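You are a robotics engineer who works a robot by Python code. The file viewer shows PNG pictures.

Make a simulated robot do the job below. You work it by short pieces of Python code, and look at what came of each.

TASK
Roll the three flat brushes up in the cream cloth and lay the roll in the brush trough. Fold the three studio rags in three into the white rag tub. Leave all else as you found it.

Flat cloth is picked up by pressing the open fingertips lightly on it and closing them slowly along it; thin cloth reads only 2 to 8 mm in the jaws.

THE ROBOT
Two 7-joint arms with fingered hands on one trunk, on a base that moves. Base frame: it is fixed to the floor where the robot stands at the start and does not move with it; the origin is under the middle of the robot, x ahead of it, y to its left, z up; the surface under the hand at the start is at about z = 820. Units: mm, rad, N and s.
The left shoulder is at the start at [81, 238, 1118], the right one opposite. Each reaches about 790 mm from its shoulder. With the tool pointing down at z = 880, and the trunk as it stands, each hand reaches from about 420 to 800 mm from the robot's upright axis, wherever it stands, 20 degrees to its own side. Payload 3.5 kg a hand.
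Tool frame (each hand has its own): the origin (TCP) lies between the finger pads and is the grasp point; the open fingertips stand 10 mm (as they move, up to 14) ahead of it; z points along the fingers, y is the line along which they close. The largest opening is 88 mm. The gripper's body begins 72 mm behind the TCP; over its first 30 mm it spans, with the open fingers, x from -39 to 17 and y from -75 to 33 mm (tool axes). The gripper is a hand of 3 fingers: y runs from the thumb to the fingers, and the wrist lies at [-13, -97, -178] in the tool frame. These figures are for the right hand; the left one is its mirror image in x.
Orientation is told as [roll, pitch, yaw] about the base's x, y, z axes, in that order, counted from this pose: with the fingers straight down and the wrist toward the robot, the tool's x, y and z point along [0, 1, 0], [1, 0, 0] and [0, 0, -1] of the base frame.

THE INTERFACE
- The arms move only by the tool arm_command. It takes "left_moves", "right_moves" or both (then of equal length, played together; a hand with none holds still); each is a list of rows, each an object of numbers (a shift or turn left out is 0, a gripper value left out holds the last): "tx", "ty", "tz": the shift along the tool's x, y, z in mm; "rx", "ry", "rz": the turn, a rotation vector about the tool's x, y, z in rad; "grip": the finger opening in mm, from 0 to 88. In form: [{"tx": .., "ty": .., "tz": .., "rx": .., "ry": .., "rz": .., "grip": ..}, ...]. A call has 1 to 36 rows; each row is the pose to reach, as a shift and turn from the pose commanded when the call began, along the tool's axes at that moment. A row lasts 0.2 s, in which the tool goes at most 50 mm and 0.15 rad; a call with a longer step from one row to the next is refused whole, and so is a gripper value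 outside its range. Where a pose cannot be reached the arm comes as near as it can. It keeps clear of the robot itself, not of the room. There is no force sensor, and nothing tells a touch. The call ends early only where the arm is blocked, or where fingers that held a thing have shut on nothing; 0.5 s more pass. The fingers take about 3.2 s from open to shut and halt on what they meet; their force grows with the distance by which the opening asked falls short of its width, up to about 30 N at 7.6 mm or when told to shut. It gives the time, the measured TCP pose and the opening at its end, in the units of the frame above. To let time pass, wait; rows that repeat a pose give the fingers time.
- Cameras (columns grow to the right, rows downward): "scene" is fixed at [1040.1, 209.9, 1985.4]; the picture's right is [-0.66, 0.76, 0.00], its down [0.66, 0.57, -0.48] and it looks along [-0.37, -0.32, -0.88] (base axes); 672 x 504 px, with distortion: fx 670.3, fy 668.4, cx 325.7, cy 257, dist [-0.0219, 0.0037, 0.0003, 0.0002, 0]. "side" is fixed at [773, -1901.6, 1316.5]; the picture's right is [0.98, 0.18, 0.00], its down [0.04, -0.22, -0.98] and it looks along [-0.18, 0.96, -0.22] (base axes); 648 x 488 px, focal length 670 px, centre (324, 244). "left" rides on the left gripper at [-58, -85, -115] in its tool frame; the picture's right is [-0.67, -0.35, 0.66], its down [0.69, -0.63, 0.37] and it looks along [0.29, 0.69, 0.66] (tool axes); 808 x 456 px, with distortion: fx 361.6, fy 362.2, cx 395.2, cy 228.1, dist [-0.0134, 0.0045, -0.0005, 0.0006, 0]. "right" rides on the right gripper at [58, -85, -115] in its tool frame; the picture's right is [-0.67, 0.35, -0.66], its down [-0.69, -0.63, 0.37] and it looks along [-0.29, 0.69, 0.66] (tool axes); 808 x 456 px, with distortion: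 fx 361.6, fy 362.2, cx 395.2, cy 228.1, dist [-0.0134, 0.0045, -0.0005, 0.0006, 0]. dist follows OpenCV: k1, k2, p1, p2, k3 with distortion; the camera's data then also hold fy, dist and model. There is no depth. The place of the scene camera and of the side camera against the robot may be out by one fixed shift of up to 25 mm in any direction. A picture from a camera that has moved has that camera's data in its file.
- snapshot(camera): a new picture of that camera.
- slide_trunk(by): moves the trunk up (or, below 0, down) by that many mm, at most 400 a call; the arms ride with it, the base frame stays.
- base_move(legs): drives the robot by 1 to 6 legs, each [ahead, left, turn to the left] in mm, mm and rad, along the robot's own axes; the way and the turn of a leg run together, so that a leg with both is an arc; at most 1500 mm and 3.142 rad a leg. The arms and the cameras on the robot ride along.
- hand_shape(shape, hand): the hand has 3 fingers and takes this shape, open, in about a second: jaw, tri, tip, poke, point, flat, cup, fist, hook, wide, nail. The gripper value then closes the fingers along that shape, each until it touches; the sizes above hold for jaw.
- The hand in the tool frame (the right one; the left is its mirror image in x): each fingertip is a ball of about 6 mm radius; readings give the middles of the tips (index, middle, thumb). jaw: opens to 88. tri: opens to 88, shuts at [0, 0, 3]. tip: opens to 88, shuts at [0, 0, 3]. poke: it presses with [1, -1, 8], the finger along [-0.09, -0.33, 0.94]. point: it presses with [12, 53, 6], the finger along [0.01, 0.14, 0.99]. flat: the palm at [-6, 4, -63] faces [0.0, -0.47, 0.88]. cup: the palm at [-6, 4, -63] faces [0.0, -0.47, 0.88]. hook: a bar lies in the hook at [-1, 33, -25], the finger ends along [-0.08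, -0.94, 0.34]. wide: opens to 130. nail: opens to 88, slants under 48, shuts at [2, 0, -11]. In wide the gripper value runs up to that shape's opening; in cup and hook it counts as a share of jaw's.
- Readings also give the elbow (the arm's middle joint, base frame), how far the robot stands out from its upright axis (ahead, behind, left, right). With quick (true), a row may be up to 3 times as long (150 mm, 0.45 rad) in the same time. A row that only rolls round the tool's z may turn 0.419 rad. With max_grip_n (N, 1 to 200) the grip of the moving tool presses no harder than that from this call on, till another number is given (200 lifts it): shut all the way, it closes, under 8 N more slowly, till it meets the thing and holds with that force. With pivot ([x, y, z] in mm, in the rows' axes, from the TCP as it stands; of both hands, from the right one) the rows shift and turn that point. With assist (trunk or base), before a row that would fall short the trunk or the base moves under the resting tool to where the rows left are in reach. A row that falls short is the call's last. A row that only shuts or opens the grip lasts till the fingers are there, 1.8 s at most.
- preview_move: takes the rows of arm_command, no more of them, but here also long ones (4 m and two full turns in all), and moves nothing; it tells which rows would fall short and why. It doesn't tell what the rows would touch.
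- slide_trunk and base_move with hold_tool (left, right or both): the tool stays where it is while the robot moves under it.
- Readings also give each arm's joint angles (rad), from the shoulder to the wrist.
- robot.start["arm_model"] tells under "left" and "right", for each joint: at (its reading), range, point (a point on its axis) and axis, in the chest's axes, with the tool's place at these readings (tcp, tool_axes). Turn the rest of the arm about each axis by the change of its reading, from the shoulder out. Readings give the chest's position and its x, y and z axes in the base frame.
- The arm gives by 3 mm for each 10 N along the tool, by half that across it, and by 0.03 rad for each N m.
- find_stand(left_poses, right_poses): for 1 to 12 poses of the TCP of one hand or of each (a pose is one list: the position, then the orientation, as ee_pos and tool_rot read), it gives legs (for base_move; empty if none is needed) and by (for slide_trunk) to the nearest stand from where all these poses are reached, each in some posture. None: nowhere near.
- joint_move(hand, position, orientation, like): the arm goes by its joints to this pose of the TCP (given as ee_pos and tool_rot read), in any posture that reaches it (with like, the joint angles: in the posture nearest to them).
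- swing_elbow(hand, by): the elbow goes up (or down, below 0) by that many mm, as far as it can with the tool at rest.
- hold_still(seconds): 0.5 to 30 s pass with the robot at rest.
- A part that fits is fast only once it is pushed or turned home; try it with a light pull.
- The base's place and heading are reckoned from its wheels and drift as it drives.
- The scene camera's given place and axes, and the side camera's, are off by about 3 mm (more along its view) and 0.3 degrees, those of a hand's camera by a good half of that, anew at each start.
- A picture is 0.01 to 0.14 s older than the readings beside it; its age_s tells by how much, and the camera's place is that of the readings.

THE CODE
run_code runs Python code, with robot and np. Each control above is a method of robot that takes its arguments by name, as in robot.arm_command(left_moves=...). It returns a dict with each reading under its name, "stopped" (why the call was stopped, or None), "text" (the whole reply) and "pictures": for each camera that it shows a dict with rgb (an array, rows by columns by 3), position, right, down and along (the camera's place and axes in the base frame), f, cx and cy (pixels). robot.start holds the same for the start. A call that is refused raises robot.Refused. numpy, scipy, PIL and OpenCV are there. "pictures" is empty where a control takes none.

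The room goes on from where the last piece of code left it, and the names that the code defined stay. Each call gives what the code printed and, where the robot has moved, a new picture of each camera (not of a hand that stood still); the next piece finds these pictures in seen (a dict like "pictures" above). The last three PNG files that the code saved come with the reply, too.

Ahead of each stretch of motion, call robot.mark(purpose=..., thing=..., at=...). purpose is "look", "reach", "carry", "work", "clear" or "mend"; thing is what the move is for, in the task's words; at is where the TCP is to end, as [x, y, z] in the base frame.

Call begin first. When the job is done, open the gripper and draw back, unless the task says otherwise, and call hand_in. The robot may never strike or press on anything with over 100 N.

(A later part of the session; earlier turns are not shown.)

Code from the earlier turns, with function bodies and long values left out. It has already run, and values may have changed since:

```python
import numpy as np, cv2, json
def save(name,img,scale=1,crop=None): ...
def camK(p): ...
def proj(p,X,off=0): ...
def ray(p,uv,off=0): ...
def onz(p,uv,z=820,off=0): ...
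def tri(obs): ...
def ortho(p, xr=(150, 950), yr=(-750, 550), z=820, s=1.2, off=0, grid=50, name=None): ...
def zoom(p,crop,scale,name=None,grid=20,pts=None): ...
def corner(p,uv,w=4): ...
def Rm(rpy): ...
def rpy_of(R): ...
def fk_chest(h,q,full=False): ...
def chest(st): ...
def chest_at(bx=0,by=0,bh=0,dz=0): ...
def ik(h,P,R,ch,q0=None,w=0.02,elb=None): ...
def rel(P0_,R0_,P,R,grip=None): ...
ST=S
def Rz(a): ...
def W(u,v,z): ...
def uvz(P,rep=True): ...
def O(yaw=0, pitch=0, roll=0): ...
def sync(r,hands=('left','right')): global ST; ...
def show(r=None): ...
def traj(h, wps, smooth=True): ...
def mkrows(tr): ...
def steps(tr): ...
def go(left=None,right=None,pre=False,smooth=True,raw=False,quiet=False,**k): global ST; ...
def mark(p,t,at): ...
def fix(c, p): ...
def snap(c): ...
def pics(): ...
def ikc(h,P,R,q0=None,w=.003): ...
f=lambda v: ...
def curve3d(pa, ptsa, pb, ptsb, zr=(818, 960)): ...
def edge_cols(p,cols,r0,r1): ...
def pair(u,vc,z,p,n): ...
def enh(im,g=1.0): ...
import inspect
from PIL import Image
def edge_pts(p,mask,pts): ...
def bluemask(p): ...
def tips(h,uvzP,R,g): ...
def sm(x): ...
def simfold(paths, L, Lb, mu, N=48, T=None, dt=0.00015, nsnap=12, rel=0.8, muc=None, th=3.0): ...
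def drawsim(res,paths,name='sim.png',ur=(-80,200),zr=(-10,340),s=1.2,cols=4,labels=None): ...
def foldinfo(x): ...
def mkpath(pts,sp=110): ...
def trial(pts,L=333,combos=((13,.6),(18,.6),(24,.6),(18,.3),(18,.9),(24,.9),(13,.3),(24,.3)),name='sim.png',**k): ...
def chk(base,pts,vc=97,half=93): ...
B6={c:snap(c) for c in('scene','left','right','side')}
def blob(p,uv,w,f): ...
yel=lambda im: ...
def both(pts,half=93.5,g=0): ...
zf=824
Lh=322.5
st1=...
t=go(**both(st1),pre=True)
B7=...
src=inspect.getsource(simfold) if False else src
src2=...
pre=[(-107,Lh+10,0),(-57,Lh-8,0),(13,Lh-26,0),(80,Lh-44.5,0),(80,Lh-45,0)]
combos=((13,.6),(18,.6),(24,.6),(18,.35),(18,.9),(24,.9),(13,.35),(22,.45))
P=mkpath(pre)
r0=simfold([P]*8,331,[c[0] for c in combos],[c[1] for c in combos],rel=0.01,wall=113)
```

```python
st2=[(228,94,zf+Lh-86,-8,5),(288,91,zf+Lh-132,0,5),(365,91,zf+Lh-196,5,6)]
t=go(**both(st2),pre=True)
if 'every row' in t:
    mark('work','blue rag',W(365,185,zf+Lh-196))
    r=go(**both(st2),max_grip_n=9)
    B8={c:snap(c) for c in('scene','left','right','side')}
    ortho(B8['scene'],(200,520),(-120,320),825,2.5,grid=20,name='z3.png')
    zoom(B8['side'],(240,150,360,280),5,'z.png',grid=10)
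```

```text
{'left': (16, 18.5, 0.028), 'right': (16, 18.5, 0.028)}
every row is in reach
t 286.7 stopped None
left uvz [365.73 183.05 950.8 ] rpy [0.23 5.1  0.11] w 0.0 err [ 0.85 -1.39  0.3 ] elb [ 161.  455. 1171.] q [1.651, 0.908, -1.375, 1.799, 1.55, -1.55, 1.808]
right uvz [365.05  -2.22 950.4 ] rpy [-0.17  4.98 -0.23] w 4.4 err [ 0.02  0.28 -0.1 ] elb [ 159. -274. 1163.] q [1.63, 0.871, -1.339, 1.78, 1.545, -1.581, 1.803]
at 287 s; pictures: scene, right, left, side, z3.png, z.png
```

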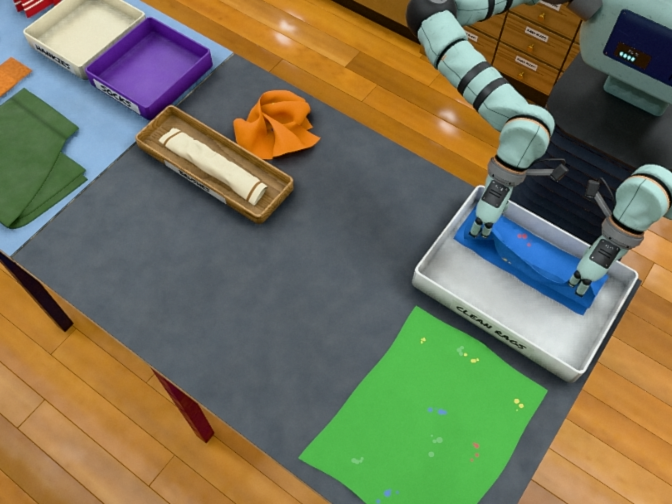

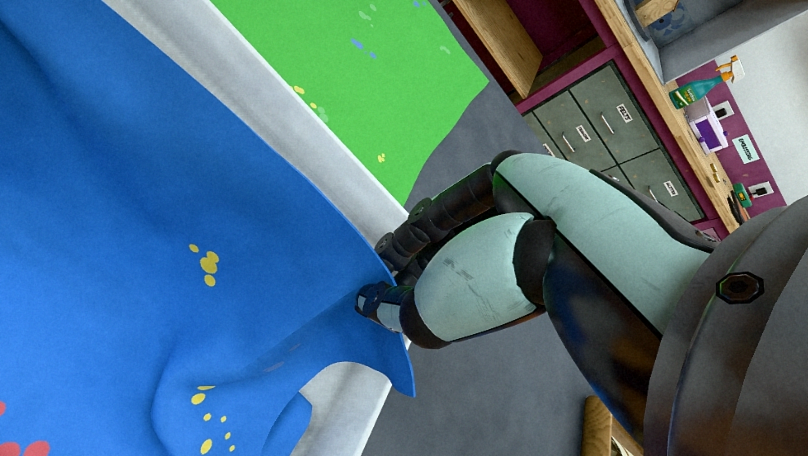

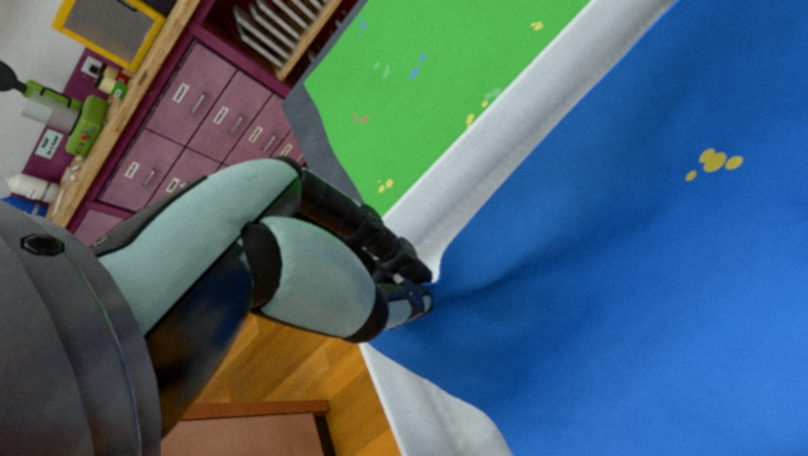

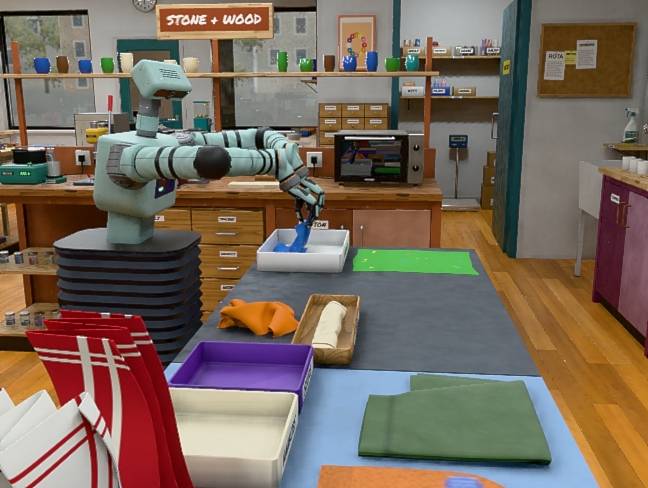

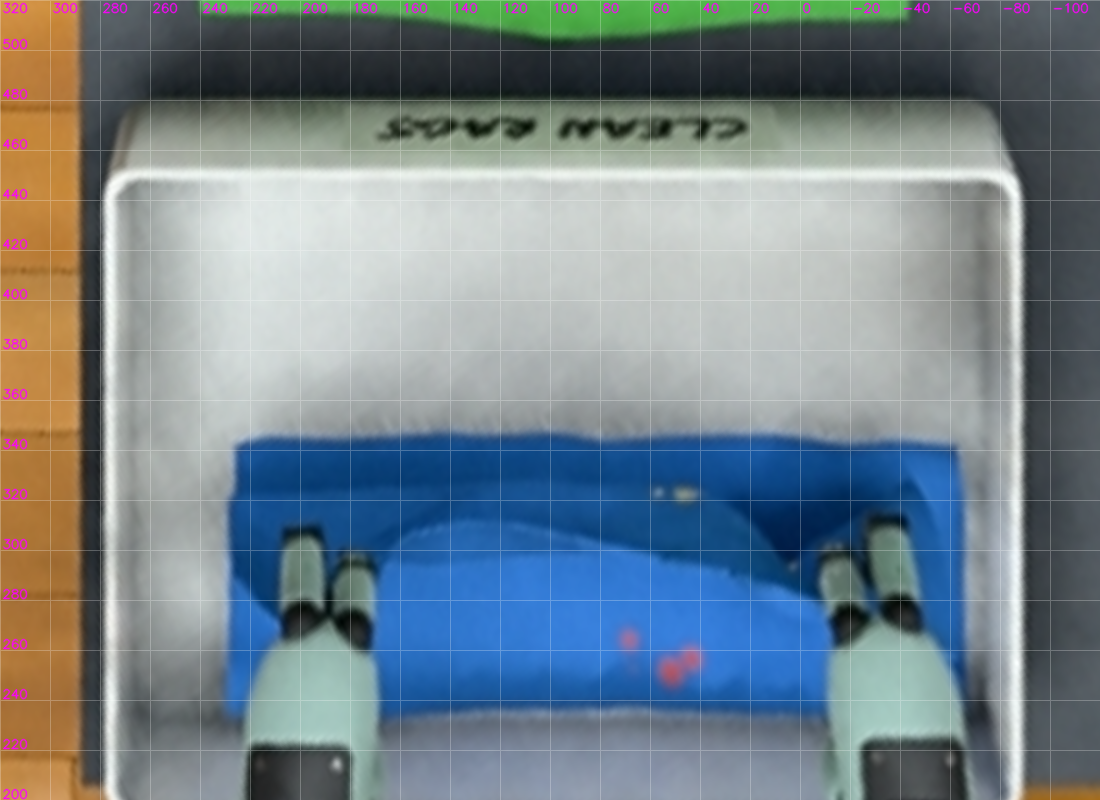

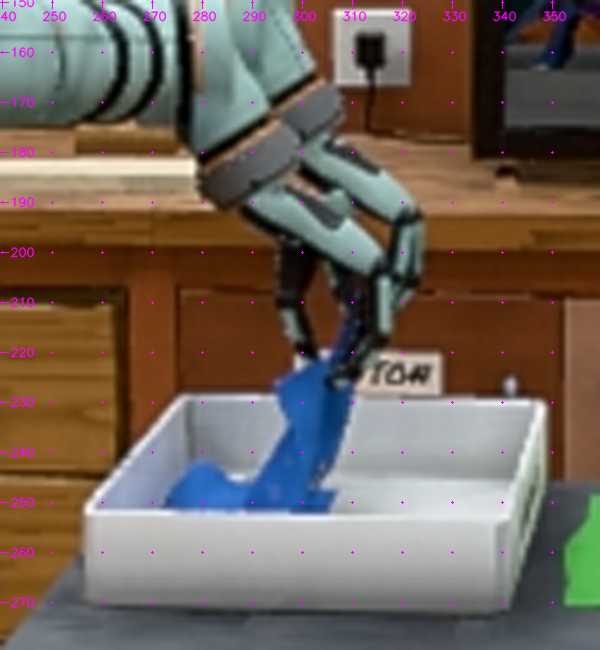

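```python
hv=93.5
Lw=[(W(345,91+hv,zf+101),O(0,3,0),0,3),(W(312,91+hv,zf+72),O(0,0,0),0,3),(W(270,91+hv,zf+36),O(0,0,0),0,5)]
Rw=[(W(345,91-hv,zf+95),O(0,3,0),0,3),(W(312,91-hv,zf+66),O(0,0,0),0,3),(W(272,91-hv,zf+35),O(0,0,0),0,5)]
t=go(left=Lw,right=Rw,pre=True)
if 'every row' in t:
    mark('work','blue rag',W(270,185,zf+36))
    r=go(left=Lw,right=Rw,max_grip_n=9)
    B9={c:snap(c) for c in('scene','left','right','side')}
    ortho(B9['scene'],(200,520),(-120,320),835,2.5,grid=20,name='z3.png')
    zoom(B9['side'],(240,150,360,280),5,'z.png',grid=10)
```

```text
{'left': (11, 15.6, 0.017), 'right': (11, 15.6, 0.017)}
every row is in reach
t 290.3 stopped None
left uvz [270.91 184.22 860.7 ] rpy [-0.11  0.17 -0.  ] w 0.0 err [ 0.93 -0.2   0.7 ] elb [ 152.  473. 1118.] q [1.461, 0.916, -1.504, 2.175, 1.185, -1.669, 2.251]
right uvz [271.9   -2.59 859.  ] rpy [ 0.   -0.11 -0.23] w 4.4 err [-0.09 -0.1   0.  ] elb [ 147. -293. 1107.] q [1.433, 0.878, -1.47, 2.149, 1.183, -1.693, 2.231]
at 290 s; pictures: scene, right, left, side, z3.png, z.png
```

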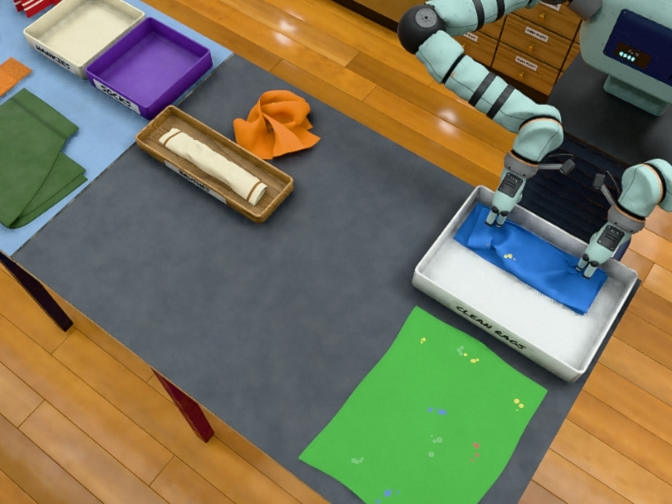

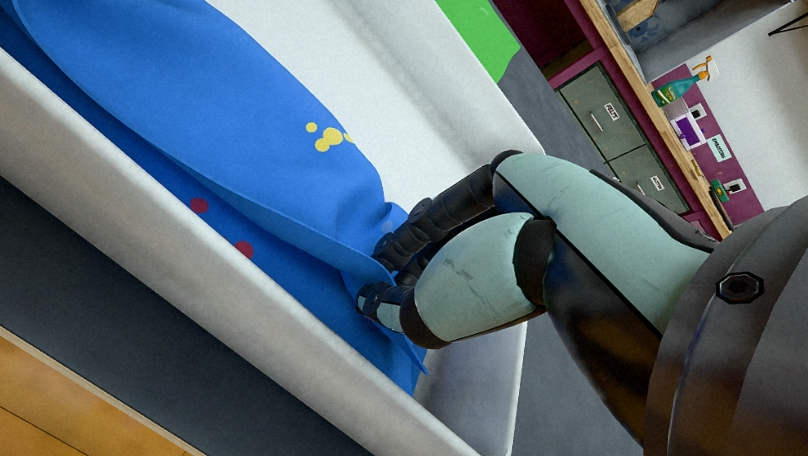

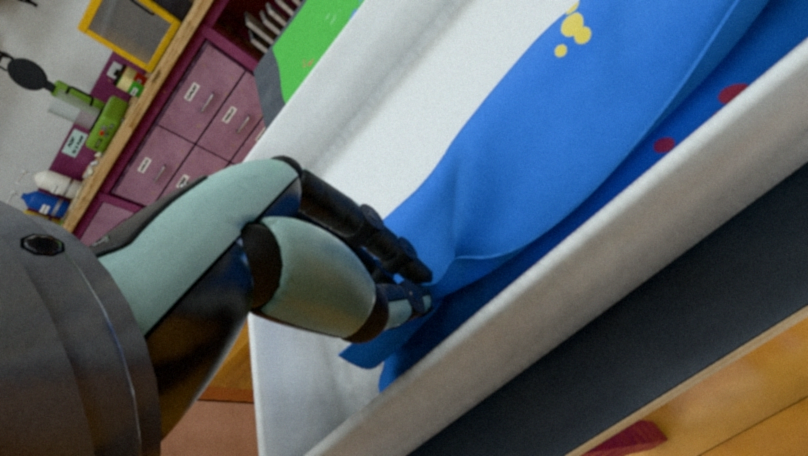

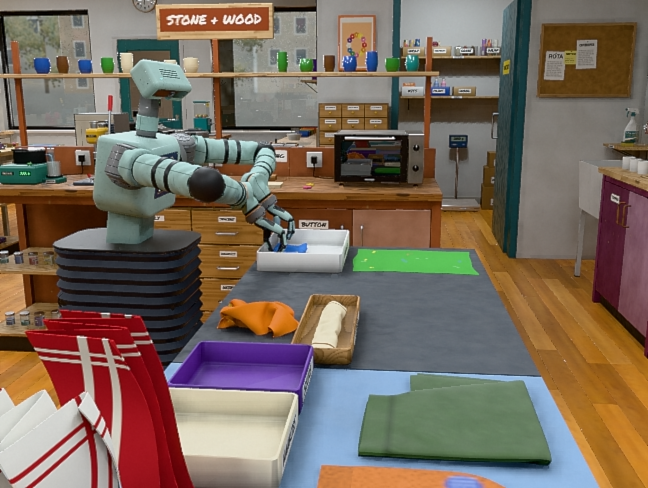

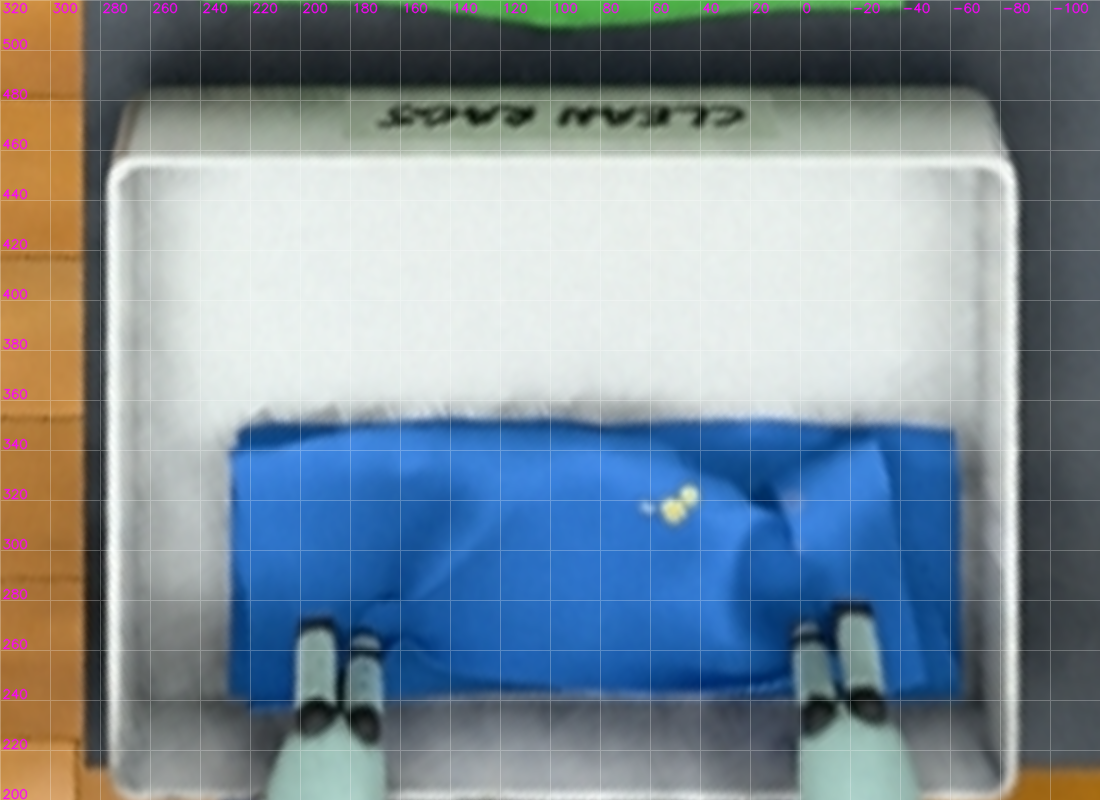

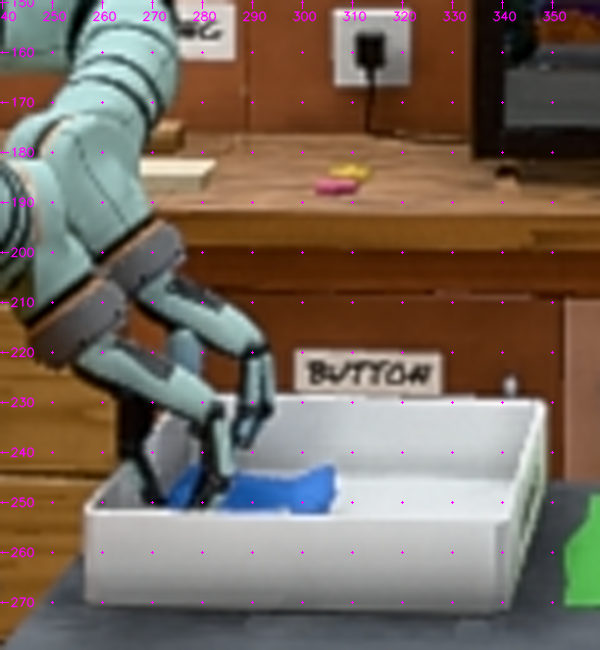

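```python
bx,by,bh=ST['robot x, y, heading'];bu,bv,_=uvz([bx,by,0]);print(bu,bv,ST['chest position'],ST['trunk travel left (down, up)'])
for b in (bu,-160,-130):
    print(b);chk((b,bv),[(545,829.5,-2),(545,829.5,4),(545,900,0),(500,1250,-12)],vc=98,half=108)
ortho(B7['scene'],(460,920),(-110,300),822,2.2,grid=20,name='z3.png');
```

```text
-189.98883699355926 87.26082636461085 [-174.9, 70.0, 1131.9] [-210.0, 245.0]
-189.98883699355926
(545, 829.5, -2) (array([ 1.48,  0.39, -1.35,  0.59,  1.32, -0.89,  0.97]), 0.0, array([ 184.,  327., 1072.])) (0.0, array([ 178., -114., 1070.]))
(545, 829.5, 4) (array([ 1.54,  0.21, -1.38,  0.2 ,  1.64, -0.92,  0.64]), 3.6, array([ 180.,  271., 1076.])) (9.4, array([ 174.,  -83., 1076.]))
(545, 900, 0) (array([ 1.56,  0.47, -1.26,  0.7 ,  1.41, -1.1 ,  0.99]), 0.0, array([ 190.,  342., 1107.])) (0.0, array([ 186., -137., 1106.]))
(500, 1250, -12) (array([ 2.02,  0.7 , -1.06,  0.92,  1.64, -1.66,  1.16]), 0.0, array([ 164.,  369., 1268.])) (0.0, array([ 162., -170., 1268.]))
-160
(545, 829.5, -2) (array([ 1.47,  0.54, -1.42,  0.93,  1.23, -0.97,  1.25]), 0.0, array([ 211.99,  374.  , 1081.  ])) (0.0, array([ 208.99, -175.  , 1076.  ]))
(545, 829.5, 4) (array([ 1.46,  0.47, -1.31,  0.77,  1.37, -1.07,  1.06]), 0.0, array([ 213.99,  352.  , 1075.  ])) (0.0, array([ 209.99, -150.  , 1073.  ]))
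(545, 900, 0) (array([ 1.54,  0.6 , -1.3 ,  1.  ,  1.36, -1.17,  1.21]), 0.0, array([ 214.99,  384.  , 1111.  ])) (0.0, array([ 212.99, -185.  , 1107.  ]))
(500, 1250, -12) (array([ 2.01,  0.79, -1.06,  1.14,  1.69, -1.74,  1.31]), 0.0, array([ 187.99,  397.  , 1269.  ])) (0.0, array([ 187.99, -200.  , 1268.  ]))
-130
(545, 829.5, -2) (array([ 1.46,  0.64, -1.45,  1.17,  1.16, -1.04,  1.43]), 0.0, array([ 236.99,  402.  , 1088.  ])) (0.0, array([ 234.99, -207.  , 1081.  ]))
(545, 829.5, 4) (array([ 1.45,  0.59, -1.36,  1.05,  1.32, -1.12,  1.27]), 0.0, array([ 238.99,  389.  , 1081.  ])) (0.0, array([ 236.99, -192.  , 1076.  ]))
(545, 900, 0) (array([ 1.53,  0.7 , -1.34,  1.23,  1.33, -1.23,  1.37]), 0.0, array([ 238.99,  412.  , 1117.  ])) (0.0, array([ 237.99, -216.  , 1111.  ]))
(500, 1250, -12) (array([ 2.01,  0.87, -1.07,  1.31,  1.74, -1.8 ,  1.43]), 0.0, array([ 208.99,  419.  , 1272.  ])) (0.0, array([ 210.99, -223.  , 1270.  ]))
at 290 s; pictures: z3.png
```

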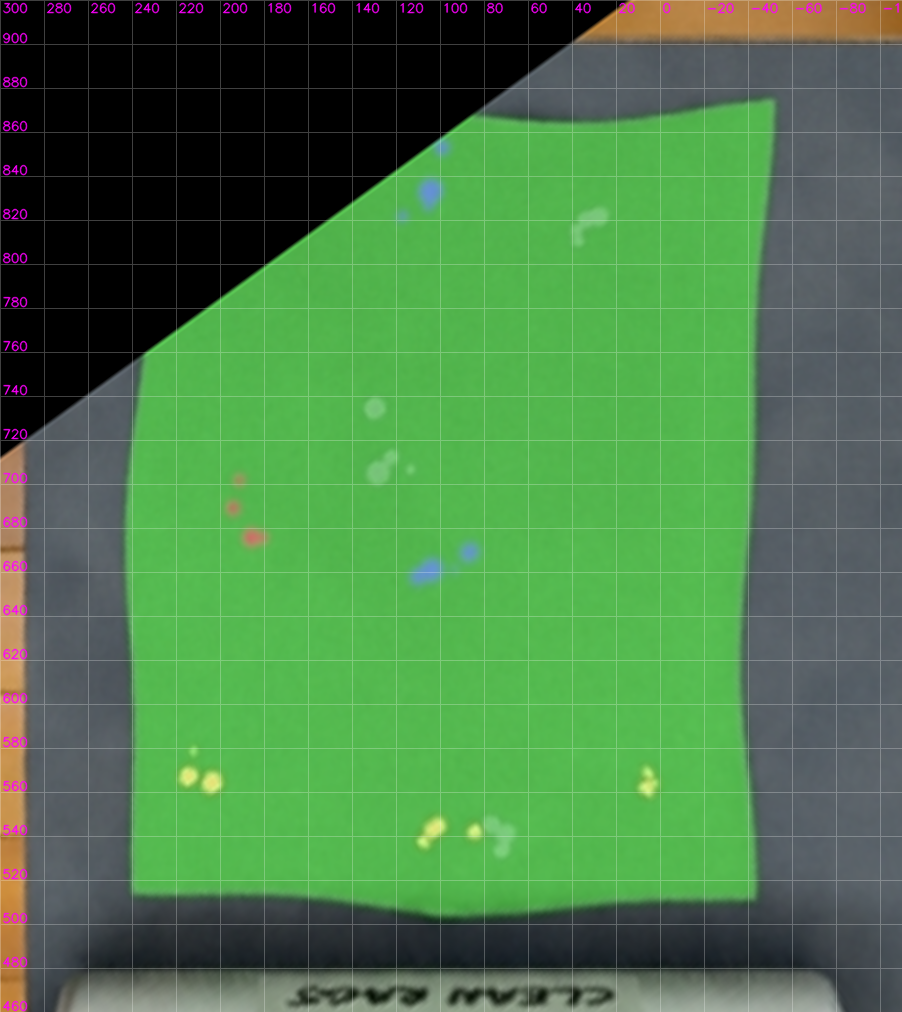

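```python
mark('clear','blue rag',W(275,185,905))
Lw=[(W(272,184.5,zf+36),None,15,3),(W(270,185,885),None,20,3),(W(290,187,925),None,28,3)]
Rw=[(W(274,-2.5,zf+35),None,15,3),(W(272,-3,885),None,20,3),(W(292,-4,925),None,28,3)]
r=go(left=Lw,right=Rw,quiet=True)
mark('reach','green rag',W(535,215,875))
Lw=[(W(430,205,935),O(0,-2,0),40,5),(W(525,214,905),O(0,-2,0),44,4),(W(537,215,868),O(0,-2,0),44,3)]
Rw=[(W(430,-12,935),O(0,-2,0),40,5),(W(525,-17,905),O(0,-2,0),44,4),(W(536,-18,868),O(0,-2,0),44,3)]
t=go(left=Lw,right=Rw,pre=True)
if 'every row' in t:
    r=go(left=Lw,right=Rw)
C0={c:snap(c) for c in('scene','left','right','side')}
ortho(C0['scene'],(200,620),(-120,320),830,2.3,grid=20,name='z3.png')
zoom(C0['side'],(240,180,400,290),6,'z.png',grid=10);
```

```text
{'left': (12, 30.6, 0.007), 'right': (12, 30.1, 0.007)}
every row is in reach
t 296.6 stopped None
left uvz [538.86 214.17 868.3 ] rpy [ 0.   -1.89 -0.12] w 41.9 err [ 1.92 -0.68  0.3 ] elb [ 184.  367. 1094.] q [1.497, 0.538, -1.3, 0.85, 1.293, -1.038, 1.108]
right uvz [536.83 -17.95 866.6 ] rpy [ 0.   -1.72  0.11] w 43.5 err [ 0.83  0.12 -1.4 ] elb [ 181. -169. 1088.] q [1.499, 0.45, -1.251, 0.778, 1.264, -1.059, 1.089]
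at 297 s; pictures: scene, right, left, side, z3.png, z.png
```

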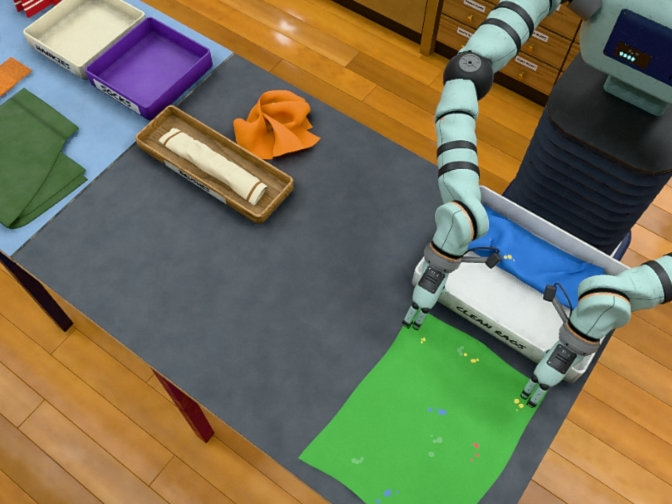

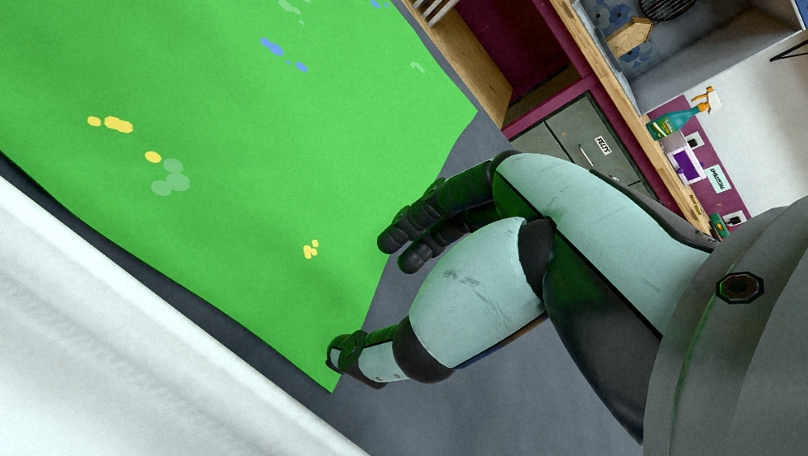

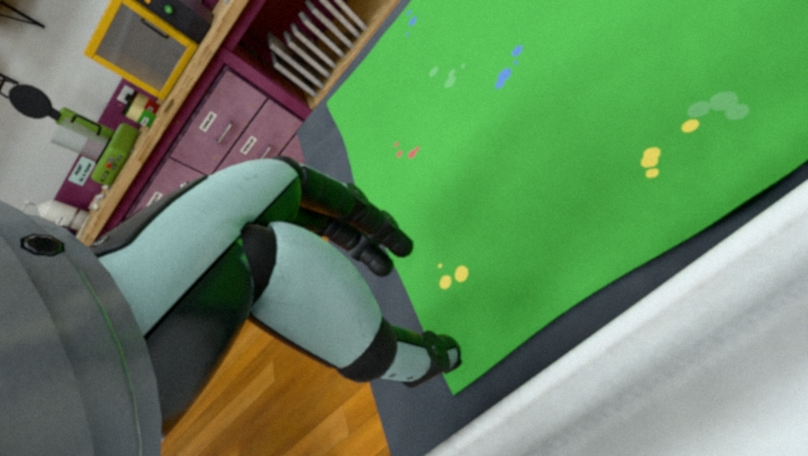

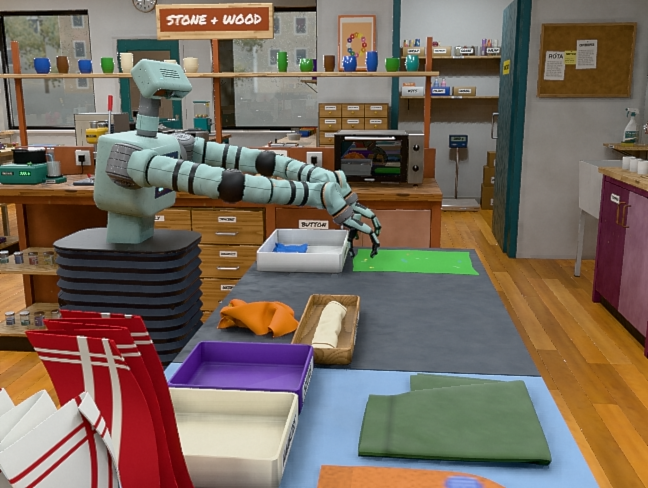

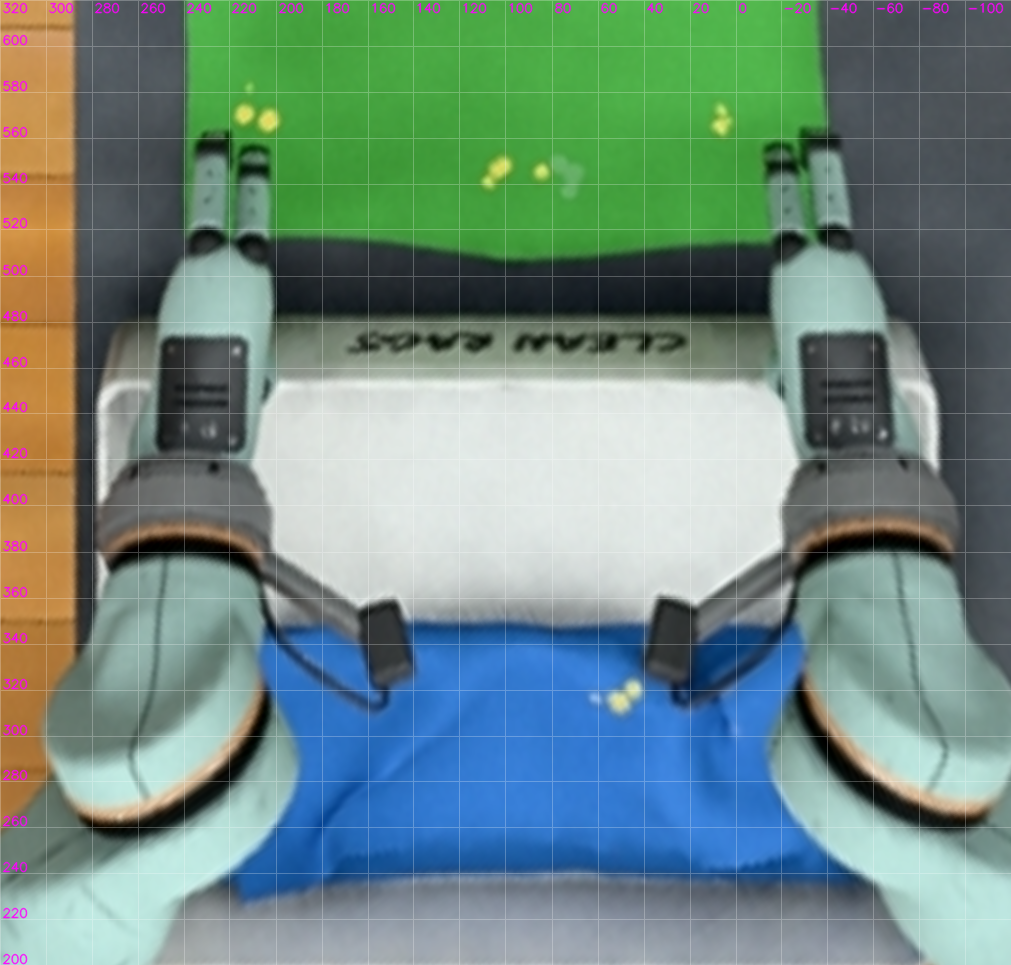

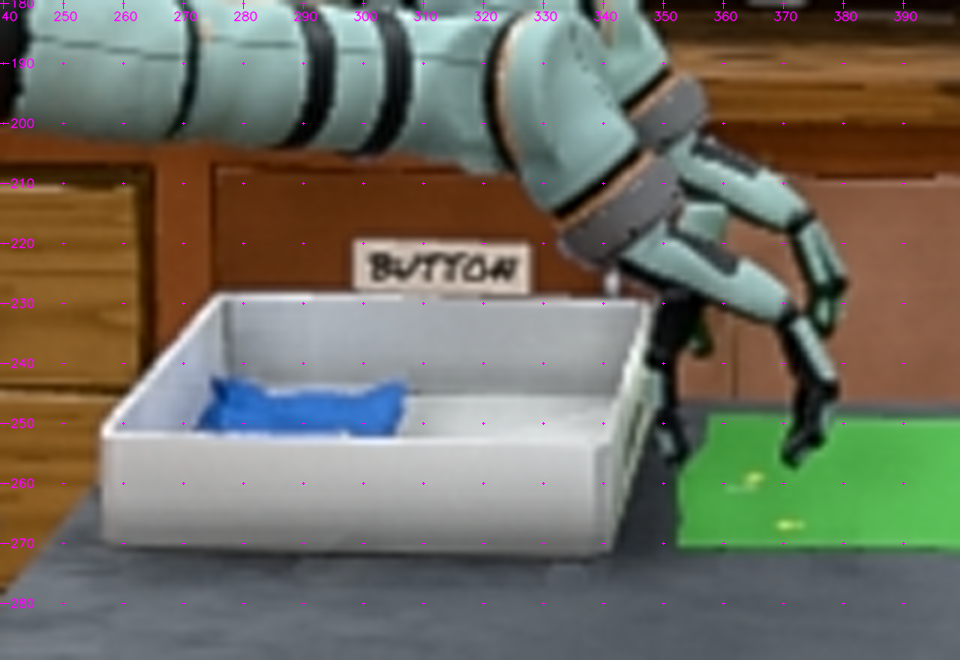

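```python
Sg=B7['scene']
nr_s=corner(Sg,(416.5,306),3);nl_s=corner(Sg,(547,390),3)
nr=corner(C0['right'],(332,393),5);nl=corner(C0['left'],(454,395),5)
print(nr,nl,nr_s,nl_s)
print('NR',onz(C0['right'],[nr],822.5),onz(Sg,[nr_s],822.5),tri([(C0['right'],nr),(Sg,nr_s)]))
print('NL',onz(C0['left'],[nl],822.5),onz(Sg,[nl_s],822.5),tri([(C0['left'],nl),(Sg,nl_s)]))
yel2=lambda im:im[...,0]-im[...,0].min()-30
for l,r_ in(((690,126),(153,157)),((652,173),(94,121))):
    print(tri([(C0['left'],blob(C0['left'],l,8,yel2)),(C0['right'],blob(C0['right'],r_,8,yel2))]))
a=ortho(C0['left'],(480,600),(-60,260),822.5,3.2,grid=20);b=ortho(C0['right'],(480,600),(-60,260),822.5,3.2,grid=20);c=ortho(Sg,(480,600),(-60,260),822.5,3.2,grid=20)
Image.fromarray(np.vstack([a,b,c])).save('z.png')
print(ST['left_fingertips'],ST['right_fingertips'])
```

```text
[331.4  392.75] [452.79 394.8 ] [416.01 305.19] [547.45 390.06]
NR [[510.13 -41.56 822.5 ]] [[511.2  -42.86 822.5 ]] (array([510.67, -42.76, 820.92]), [0.37229675758554215, 0.37229675758564973])
NL [[515.46 240.68 822.5 ]] [[513.83 240.01 822.5 ]] (array([514.69, 239.79, 824.3 ]), [0.06821244141900099, 0.06821244141882303])
(array([543.59,  87.15, 820.27]), [0.11881058376829057, 0.11881058376838831])
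(array([538.45, 110.29, 820.57]), [0.2859661843206334, 0.285966184320427])
[[-4.4, 26.7, 3.6], [8.9, 27.9, 3.9], [1.4, -27.6, 2.9]] [[4.3, 28.6, 3.9], [-8.6, 28.5, 3.5], [0.5, -29.0, 3.0]]
at 297 s; pictures: z.png
```

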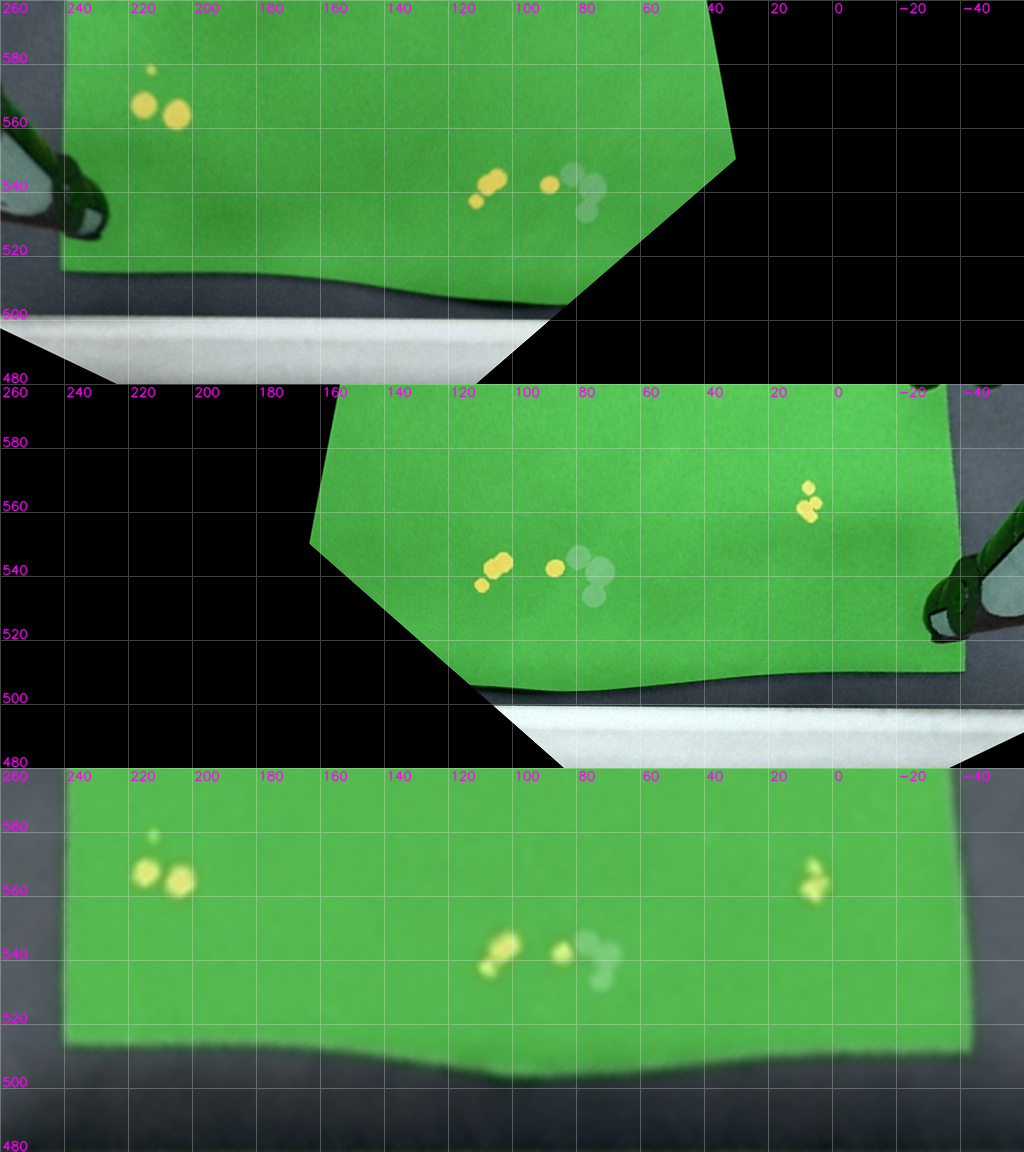

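```python
mark('reach','green rag',W(545,215,829.5))
Lw=[(W(545,215,838),O(0,-2,0),44,3),(W(545,215,829.5),O(0,-2,0),44,2)]
Rw=[(W(541,-17,838),O(0,-2,0),44,3),(W(541,-17,830),O(0,-2,0),44,2)]
t=go(left=Lw,right=Rw,pre=True)
if 'every row' in t:
    r=go(left=Lw,right=Rw,max_grip_n=13)
    C1={c:snap(c) for c in('scene','left','right','side')}
    Image.fromarray(np.hstack([zoom(C1['left'],(330,200,530,420),3),zoom(C1['right'],(260,200,460,420),3)])).save('z.png')
    for h in('left','right'): print(uvz(np.array(ST[h+'_ee_pos'])+np.array(ST[h+'_fingertips'])@Rm(ST[h+'_tool_rot']).T))
```

```text
{'left': (5, 13.1, 0.0), 'right': (5, 12.8, 0.0)}
every row is in reach
t 298.2 stopped None
left uvz [545.98 214.08 830.7 ] rpy [ 0.   -1.89 -0.12] w 41.9 err [ 1.05 -0.83  1.2 ] elb [ 183.  340. 1072.] q [1.457, 0.429, -1.295, 0.654, 1.271, -0.925, 0.99]
right uvz [542.13 -16.98 831.4 ] rpy [-0.   -1.6   0.11] w 43.7 err [1.13 0.11 1.4 ] elb [ 179. -141. 1070.] q [1.47, 0.342, -1.243, 0.578, 1.246, -0.946, 0.967]
[[572.77 209.63 827.98]
 [574.01 222.93 827.72]
 [517.7  214.34 826.66]]
[[570.82 -12.62 828.3 ]
 [570.74 -25.52 828.7 ]
 [513.23 -16.54 827.59]]
at 298 s; pictures: scene, right, left, side, z.png
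```

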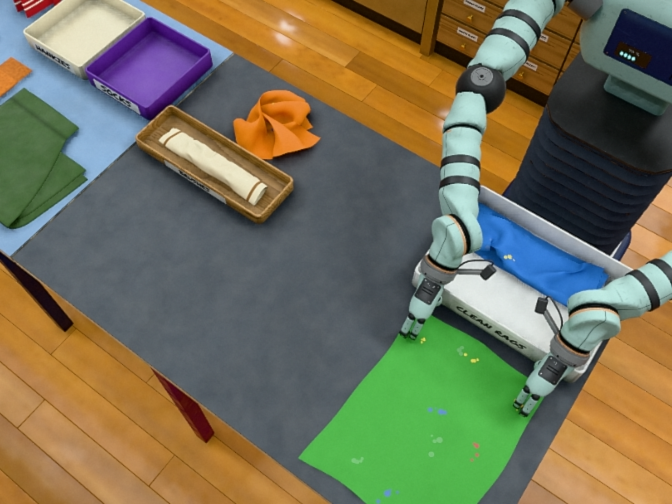

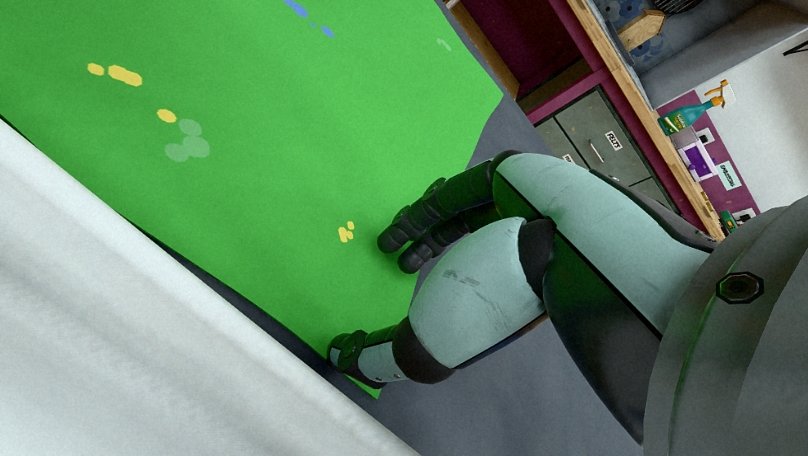

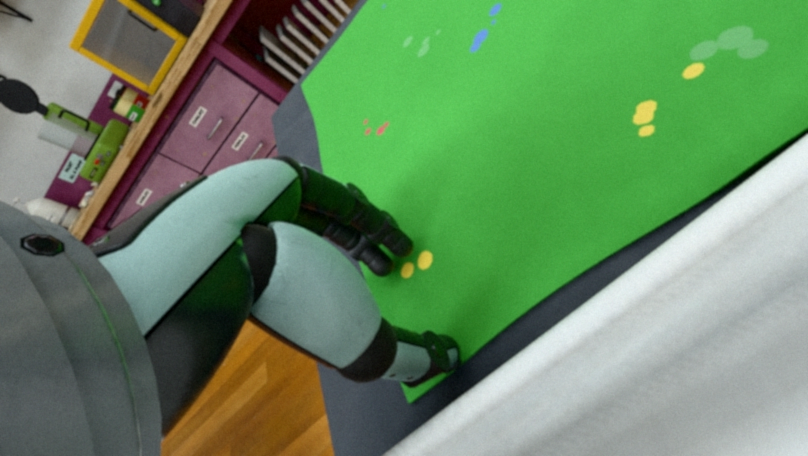

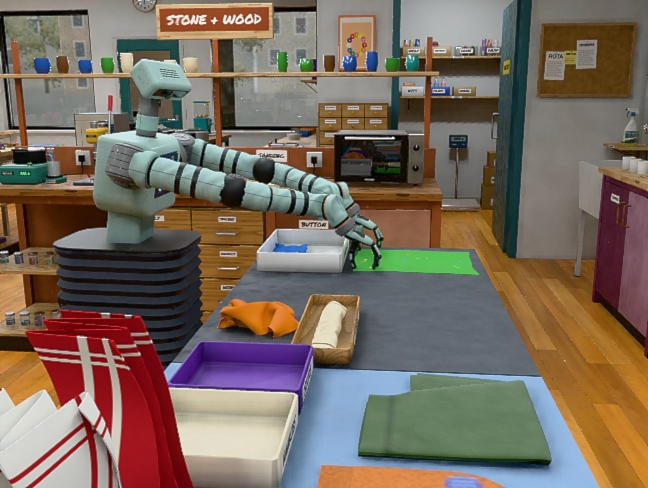

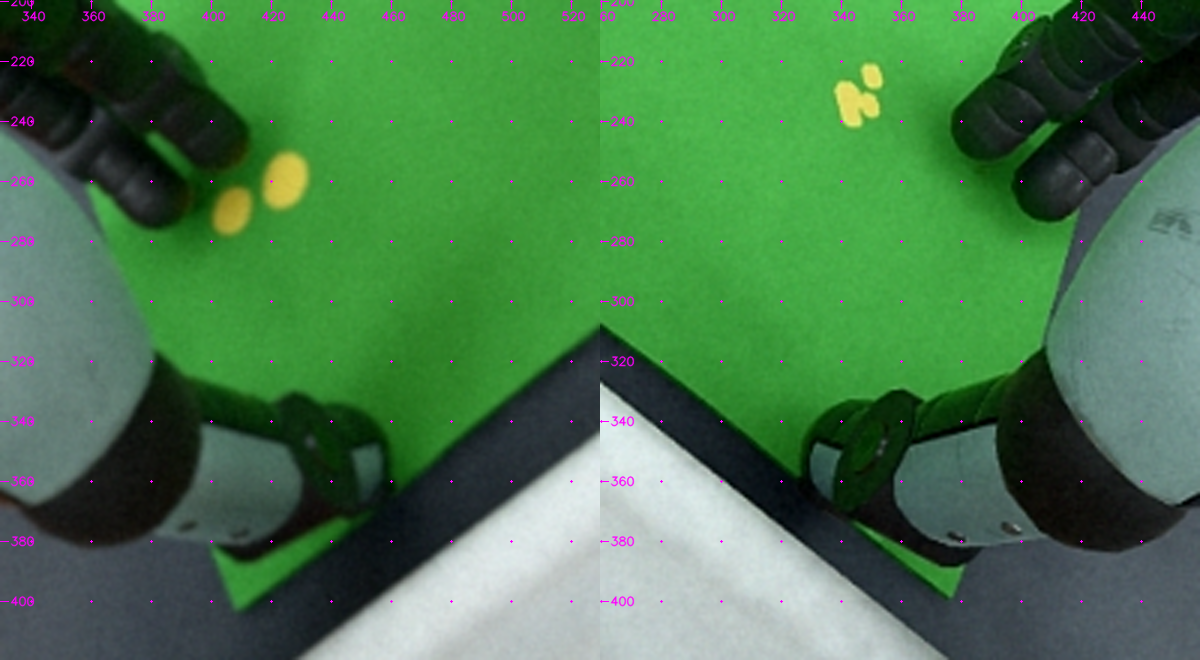

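```python
Lw=[(W(536,215,829),O(0,-1.5,0),0,11),(None,None,0,2)]
Rw=[(W(532,-17,829),O(0,-1.5,0),0,11),(None,None,0,2)]
r=go(left=Lw,right=Rw,max_grip_n=13,smooth=False)
C2={c:snap(c) for c in('scene','left','right','side')}
Image.fromarray(np.hstack([zoom(C2['left'],(330,200,530,420),3),zoom(C2['right'],(260,200,460,420),3)])).save('z.png')
```

```text
t 301.4 stopped None
left uvz [536.55 214.16 830.  ] rpy [-0.29 -1.49 -0.12] w 0.0 err [ 0.62 -0.8   1.  ] elb [ 182.  355. 1072.] q [1.443, 0.475, -1.3, 0.754, 1.251, -0.955, 1.059]
right uvz [532.37 -16.08 831.3 ] rpy [ 0.11 -1.78  0.11] w 0.0 err [0.3  0.95 2.3 ] elb [ 178. -160. 1069.] q [1.45, 0.401, -1.258, 0.716, 1.206, -0.983, 1.072]
at 302 s; pictures: scene, right, left, side, z.png
```

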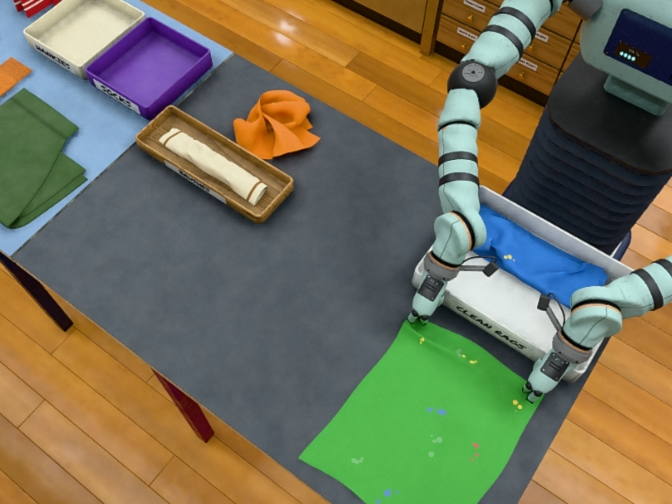

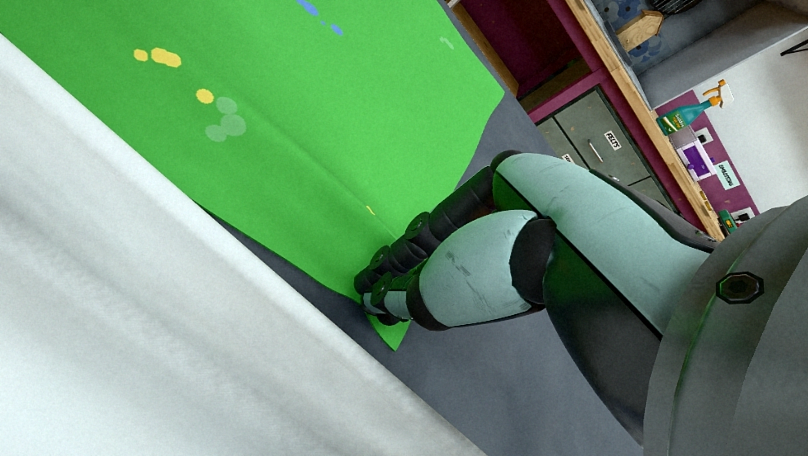

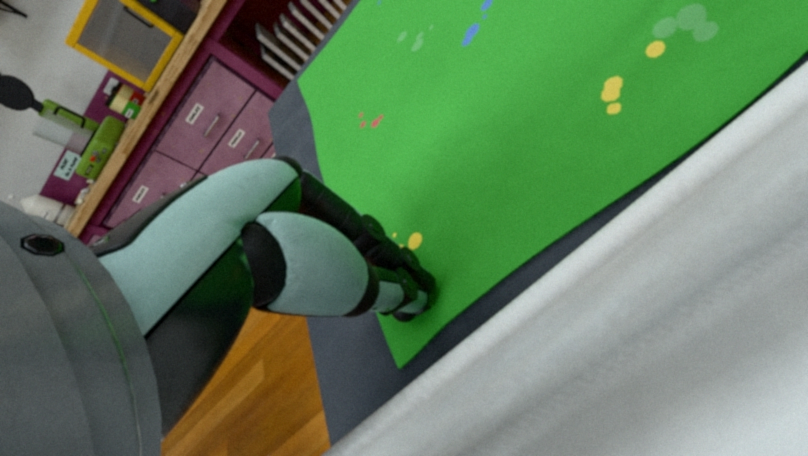

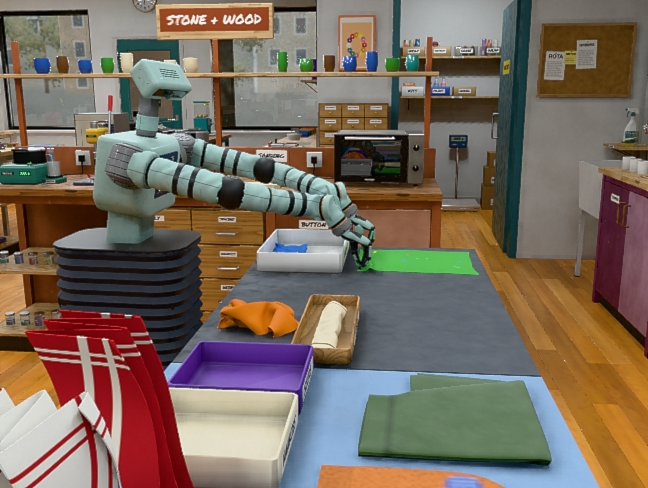

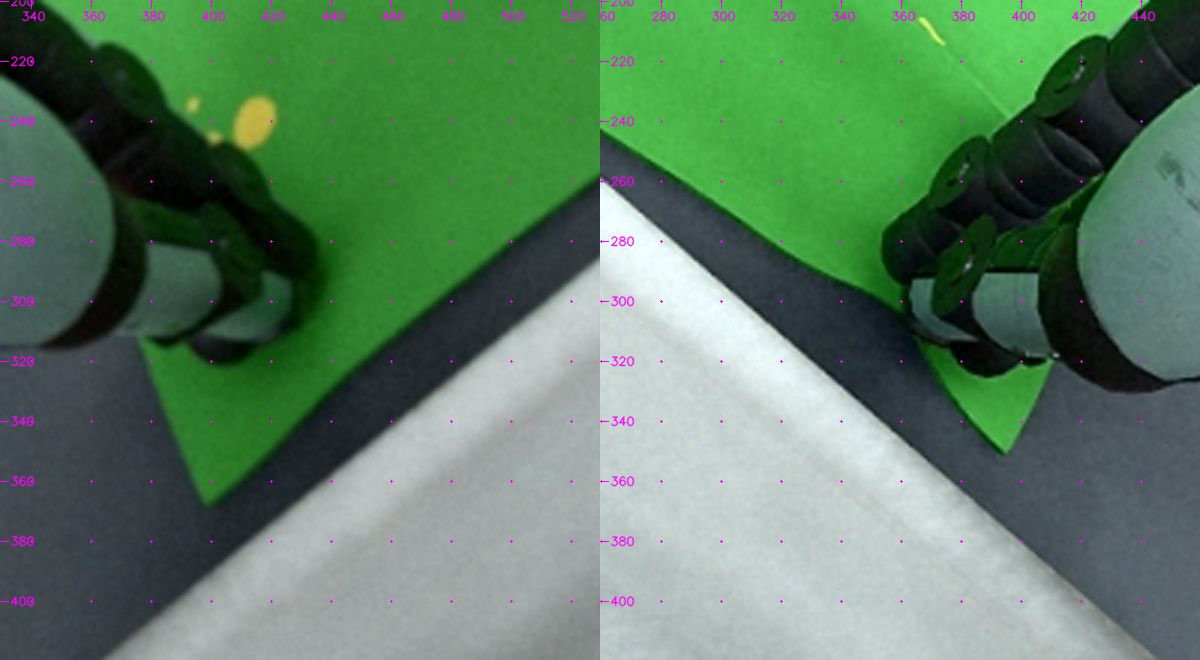

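```python
zoom(C2['side'],(335,235,400,280),14,'z.png',grid=5)
Image.fromarray(enh(C2['right']['rgb'])).save('r.png')
ortho(C2['scene'],(480,700),(-80,280),822.5,3,grid=20,name='z3.png')
for h in('left','right'): print(ST[h+'_fingertips'],uvz(np.array(ST[h+'_ee_pos'])+np.array(ST[h+'_fingertips'])@Rm(ST[h+'_tool_rot']).T))
print(onz(C2['right'],[(394,351),(356,301)],822.5),onz(C2['left'],[(398,368)],822.5))
print(tri([(C2['right'],(370,210)),(C2['scene'],(421.5,341))]))
for l,r_ in(((655,49),(205,96)),((614,108),(141,55))):
    print(tri([(C2['left'],blob(C2['left'],l,9,yel2)),(C2['right'],blob(C2['right'],r_,9,yel2))]))
```

```text
[[-4.7, 1.3, 3.6], [9.0, 0.3, 3.1], [1.0, -2.4, 3.0]] [[537.93 209.44 826.46]
 [536.95 223.14 826.86]
 [534.23 215.15 826.93]]
[[4.9, 2.9, 2.9], [-8.8, -0.8, 3.0], [0.2, -3.9, 2.6]] [[535.35 -11.16 828.5 ]
 [531.68 -24.87 828.26]
 [528.55 -15.88 828.58]]
[[522.08 -39.68 822.5 ]
 [528.22 -12.47 822.5 ]] [[520.09 238.16 822.5 ]]
(array([569.41,   5.69, 827.14]), [0.04872088585720989, 0.048720885857187826])
(array([549.67,  86.49, 824.24]), [0.7048283238414106, 0.7048283238415363])
(array([544.42, 109.58, 822.44]), [0.29723603608824595, 0.2972360360883061])
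at 302 s; pictures: z.png, r.png, z3.png
```

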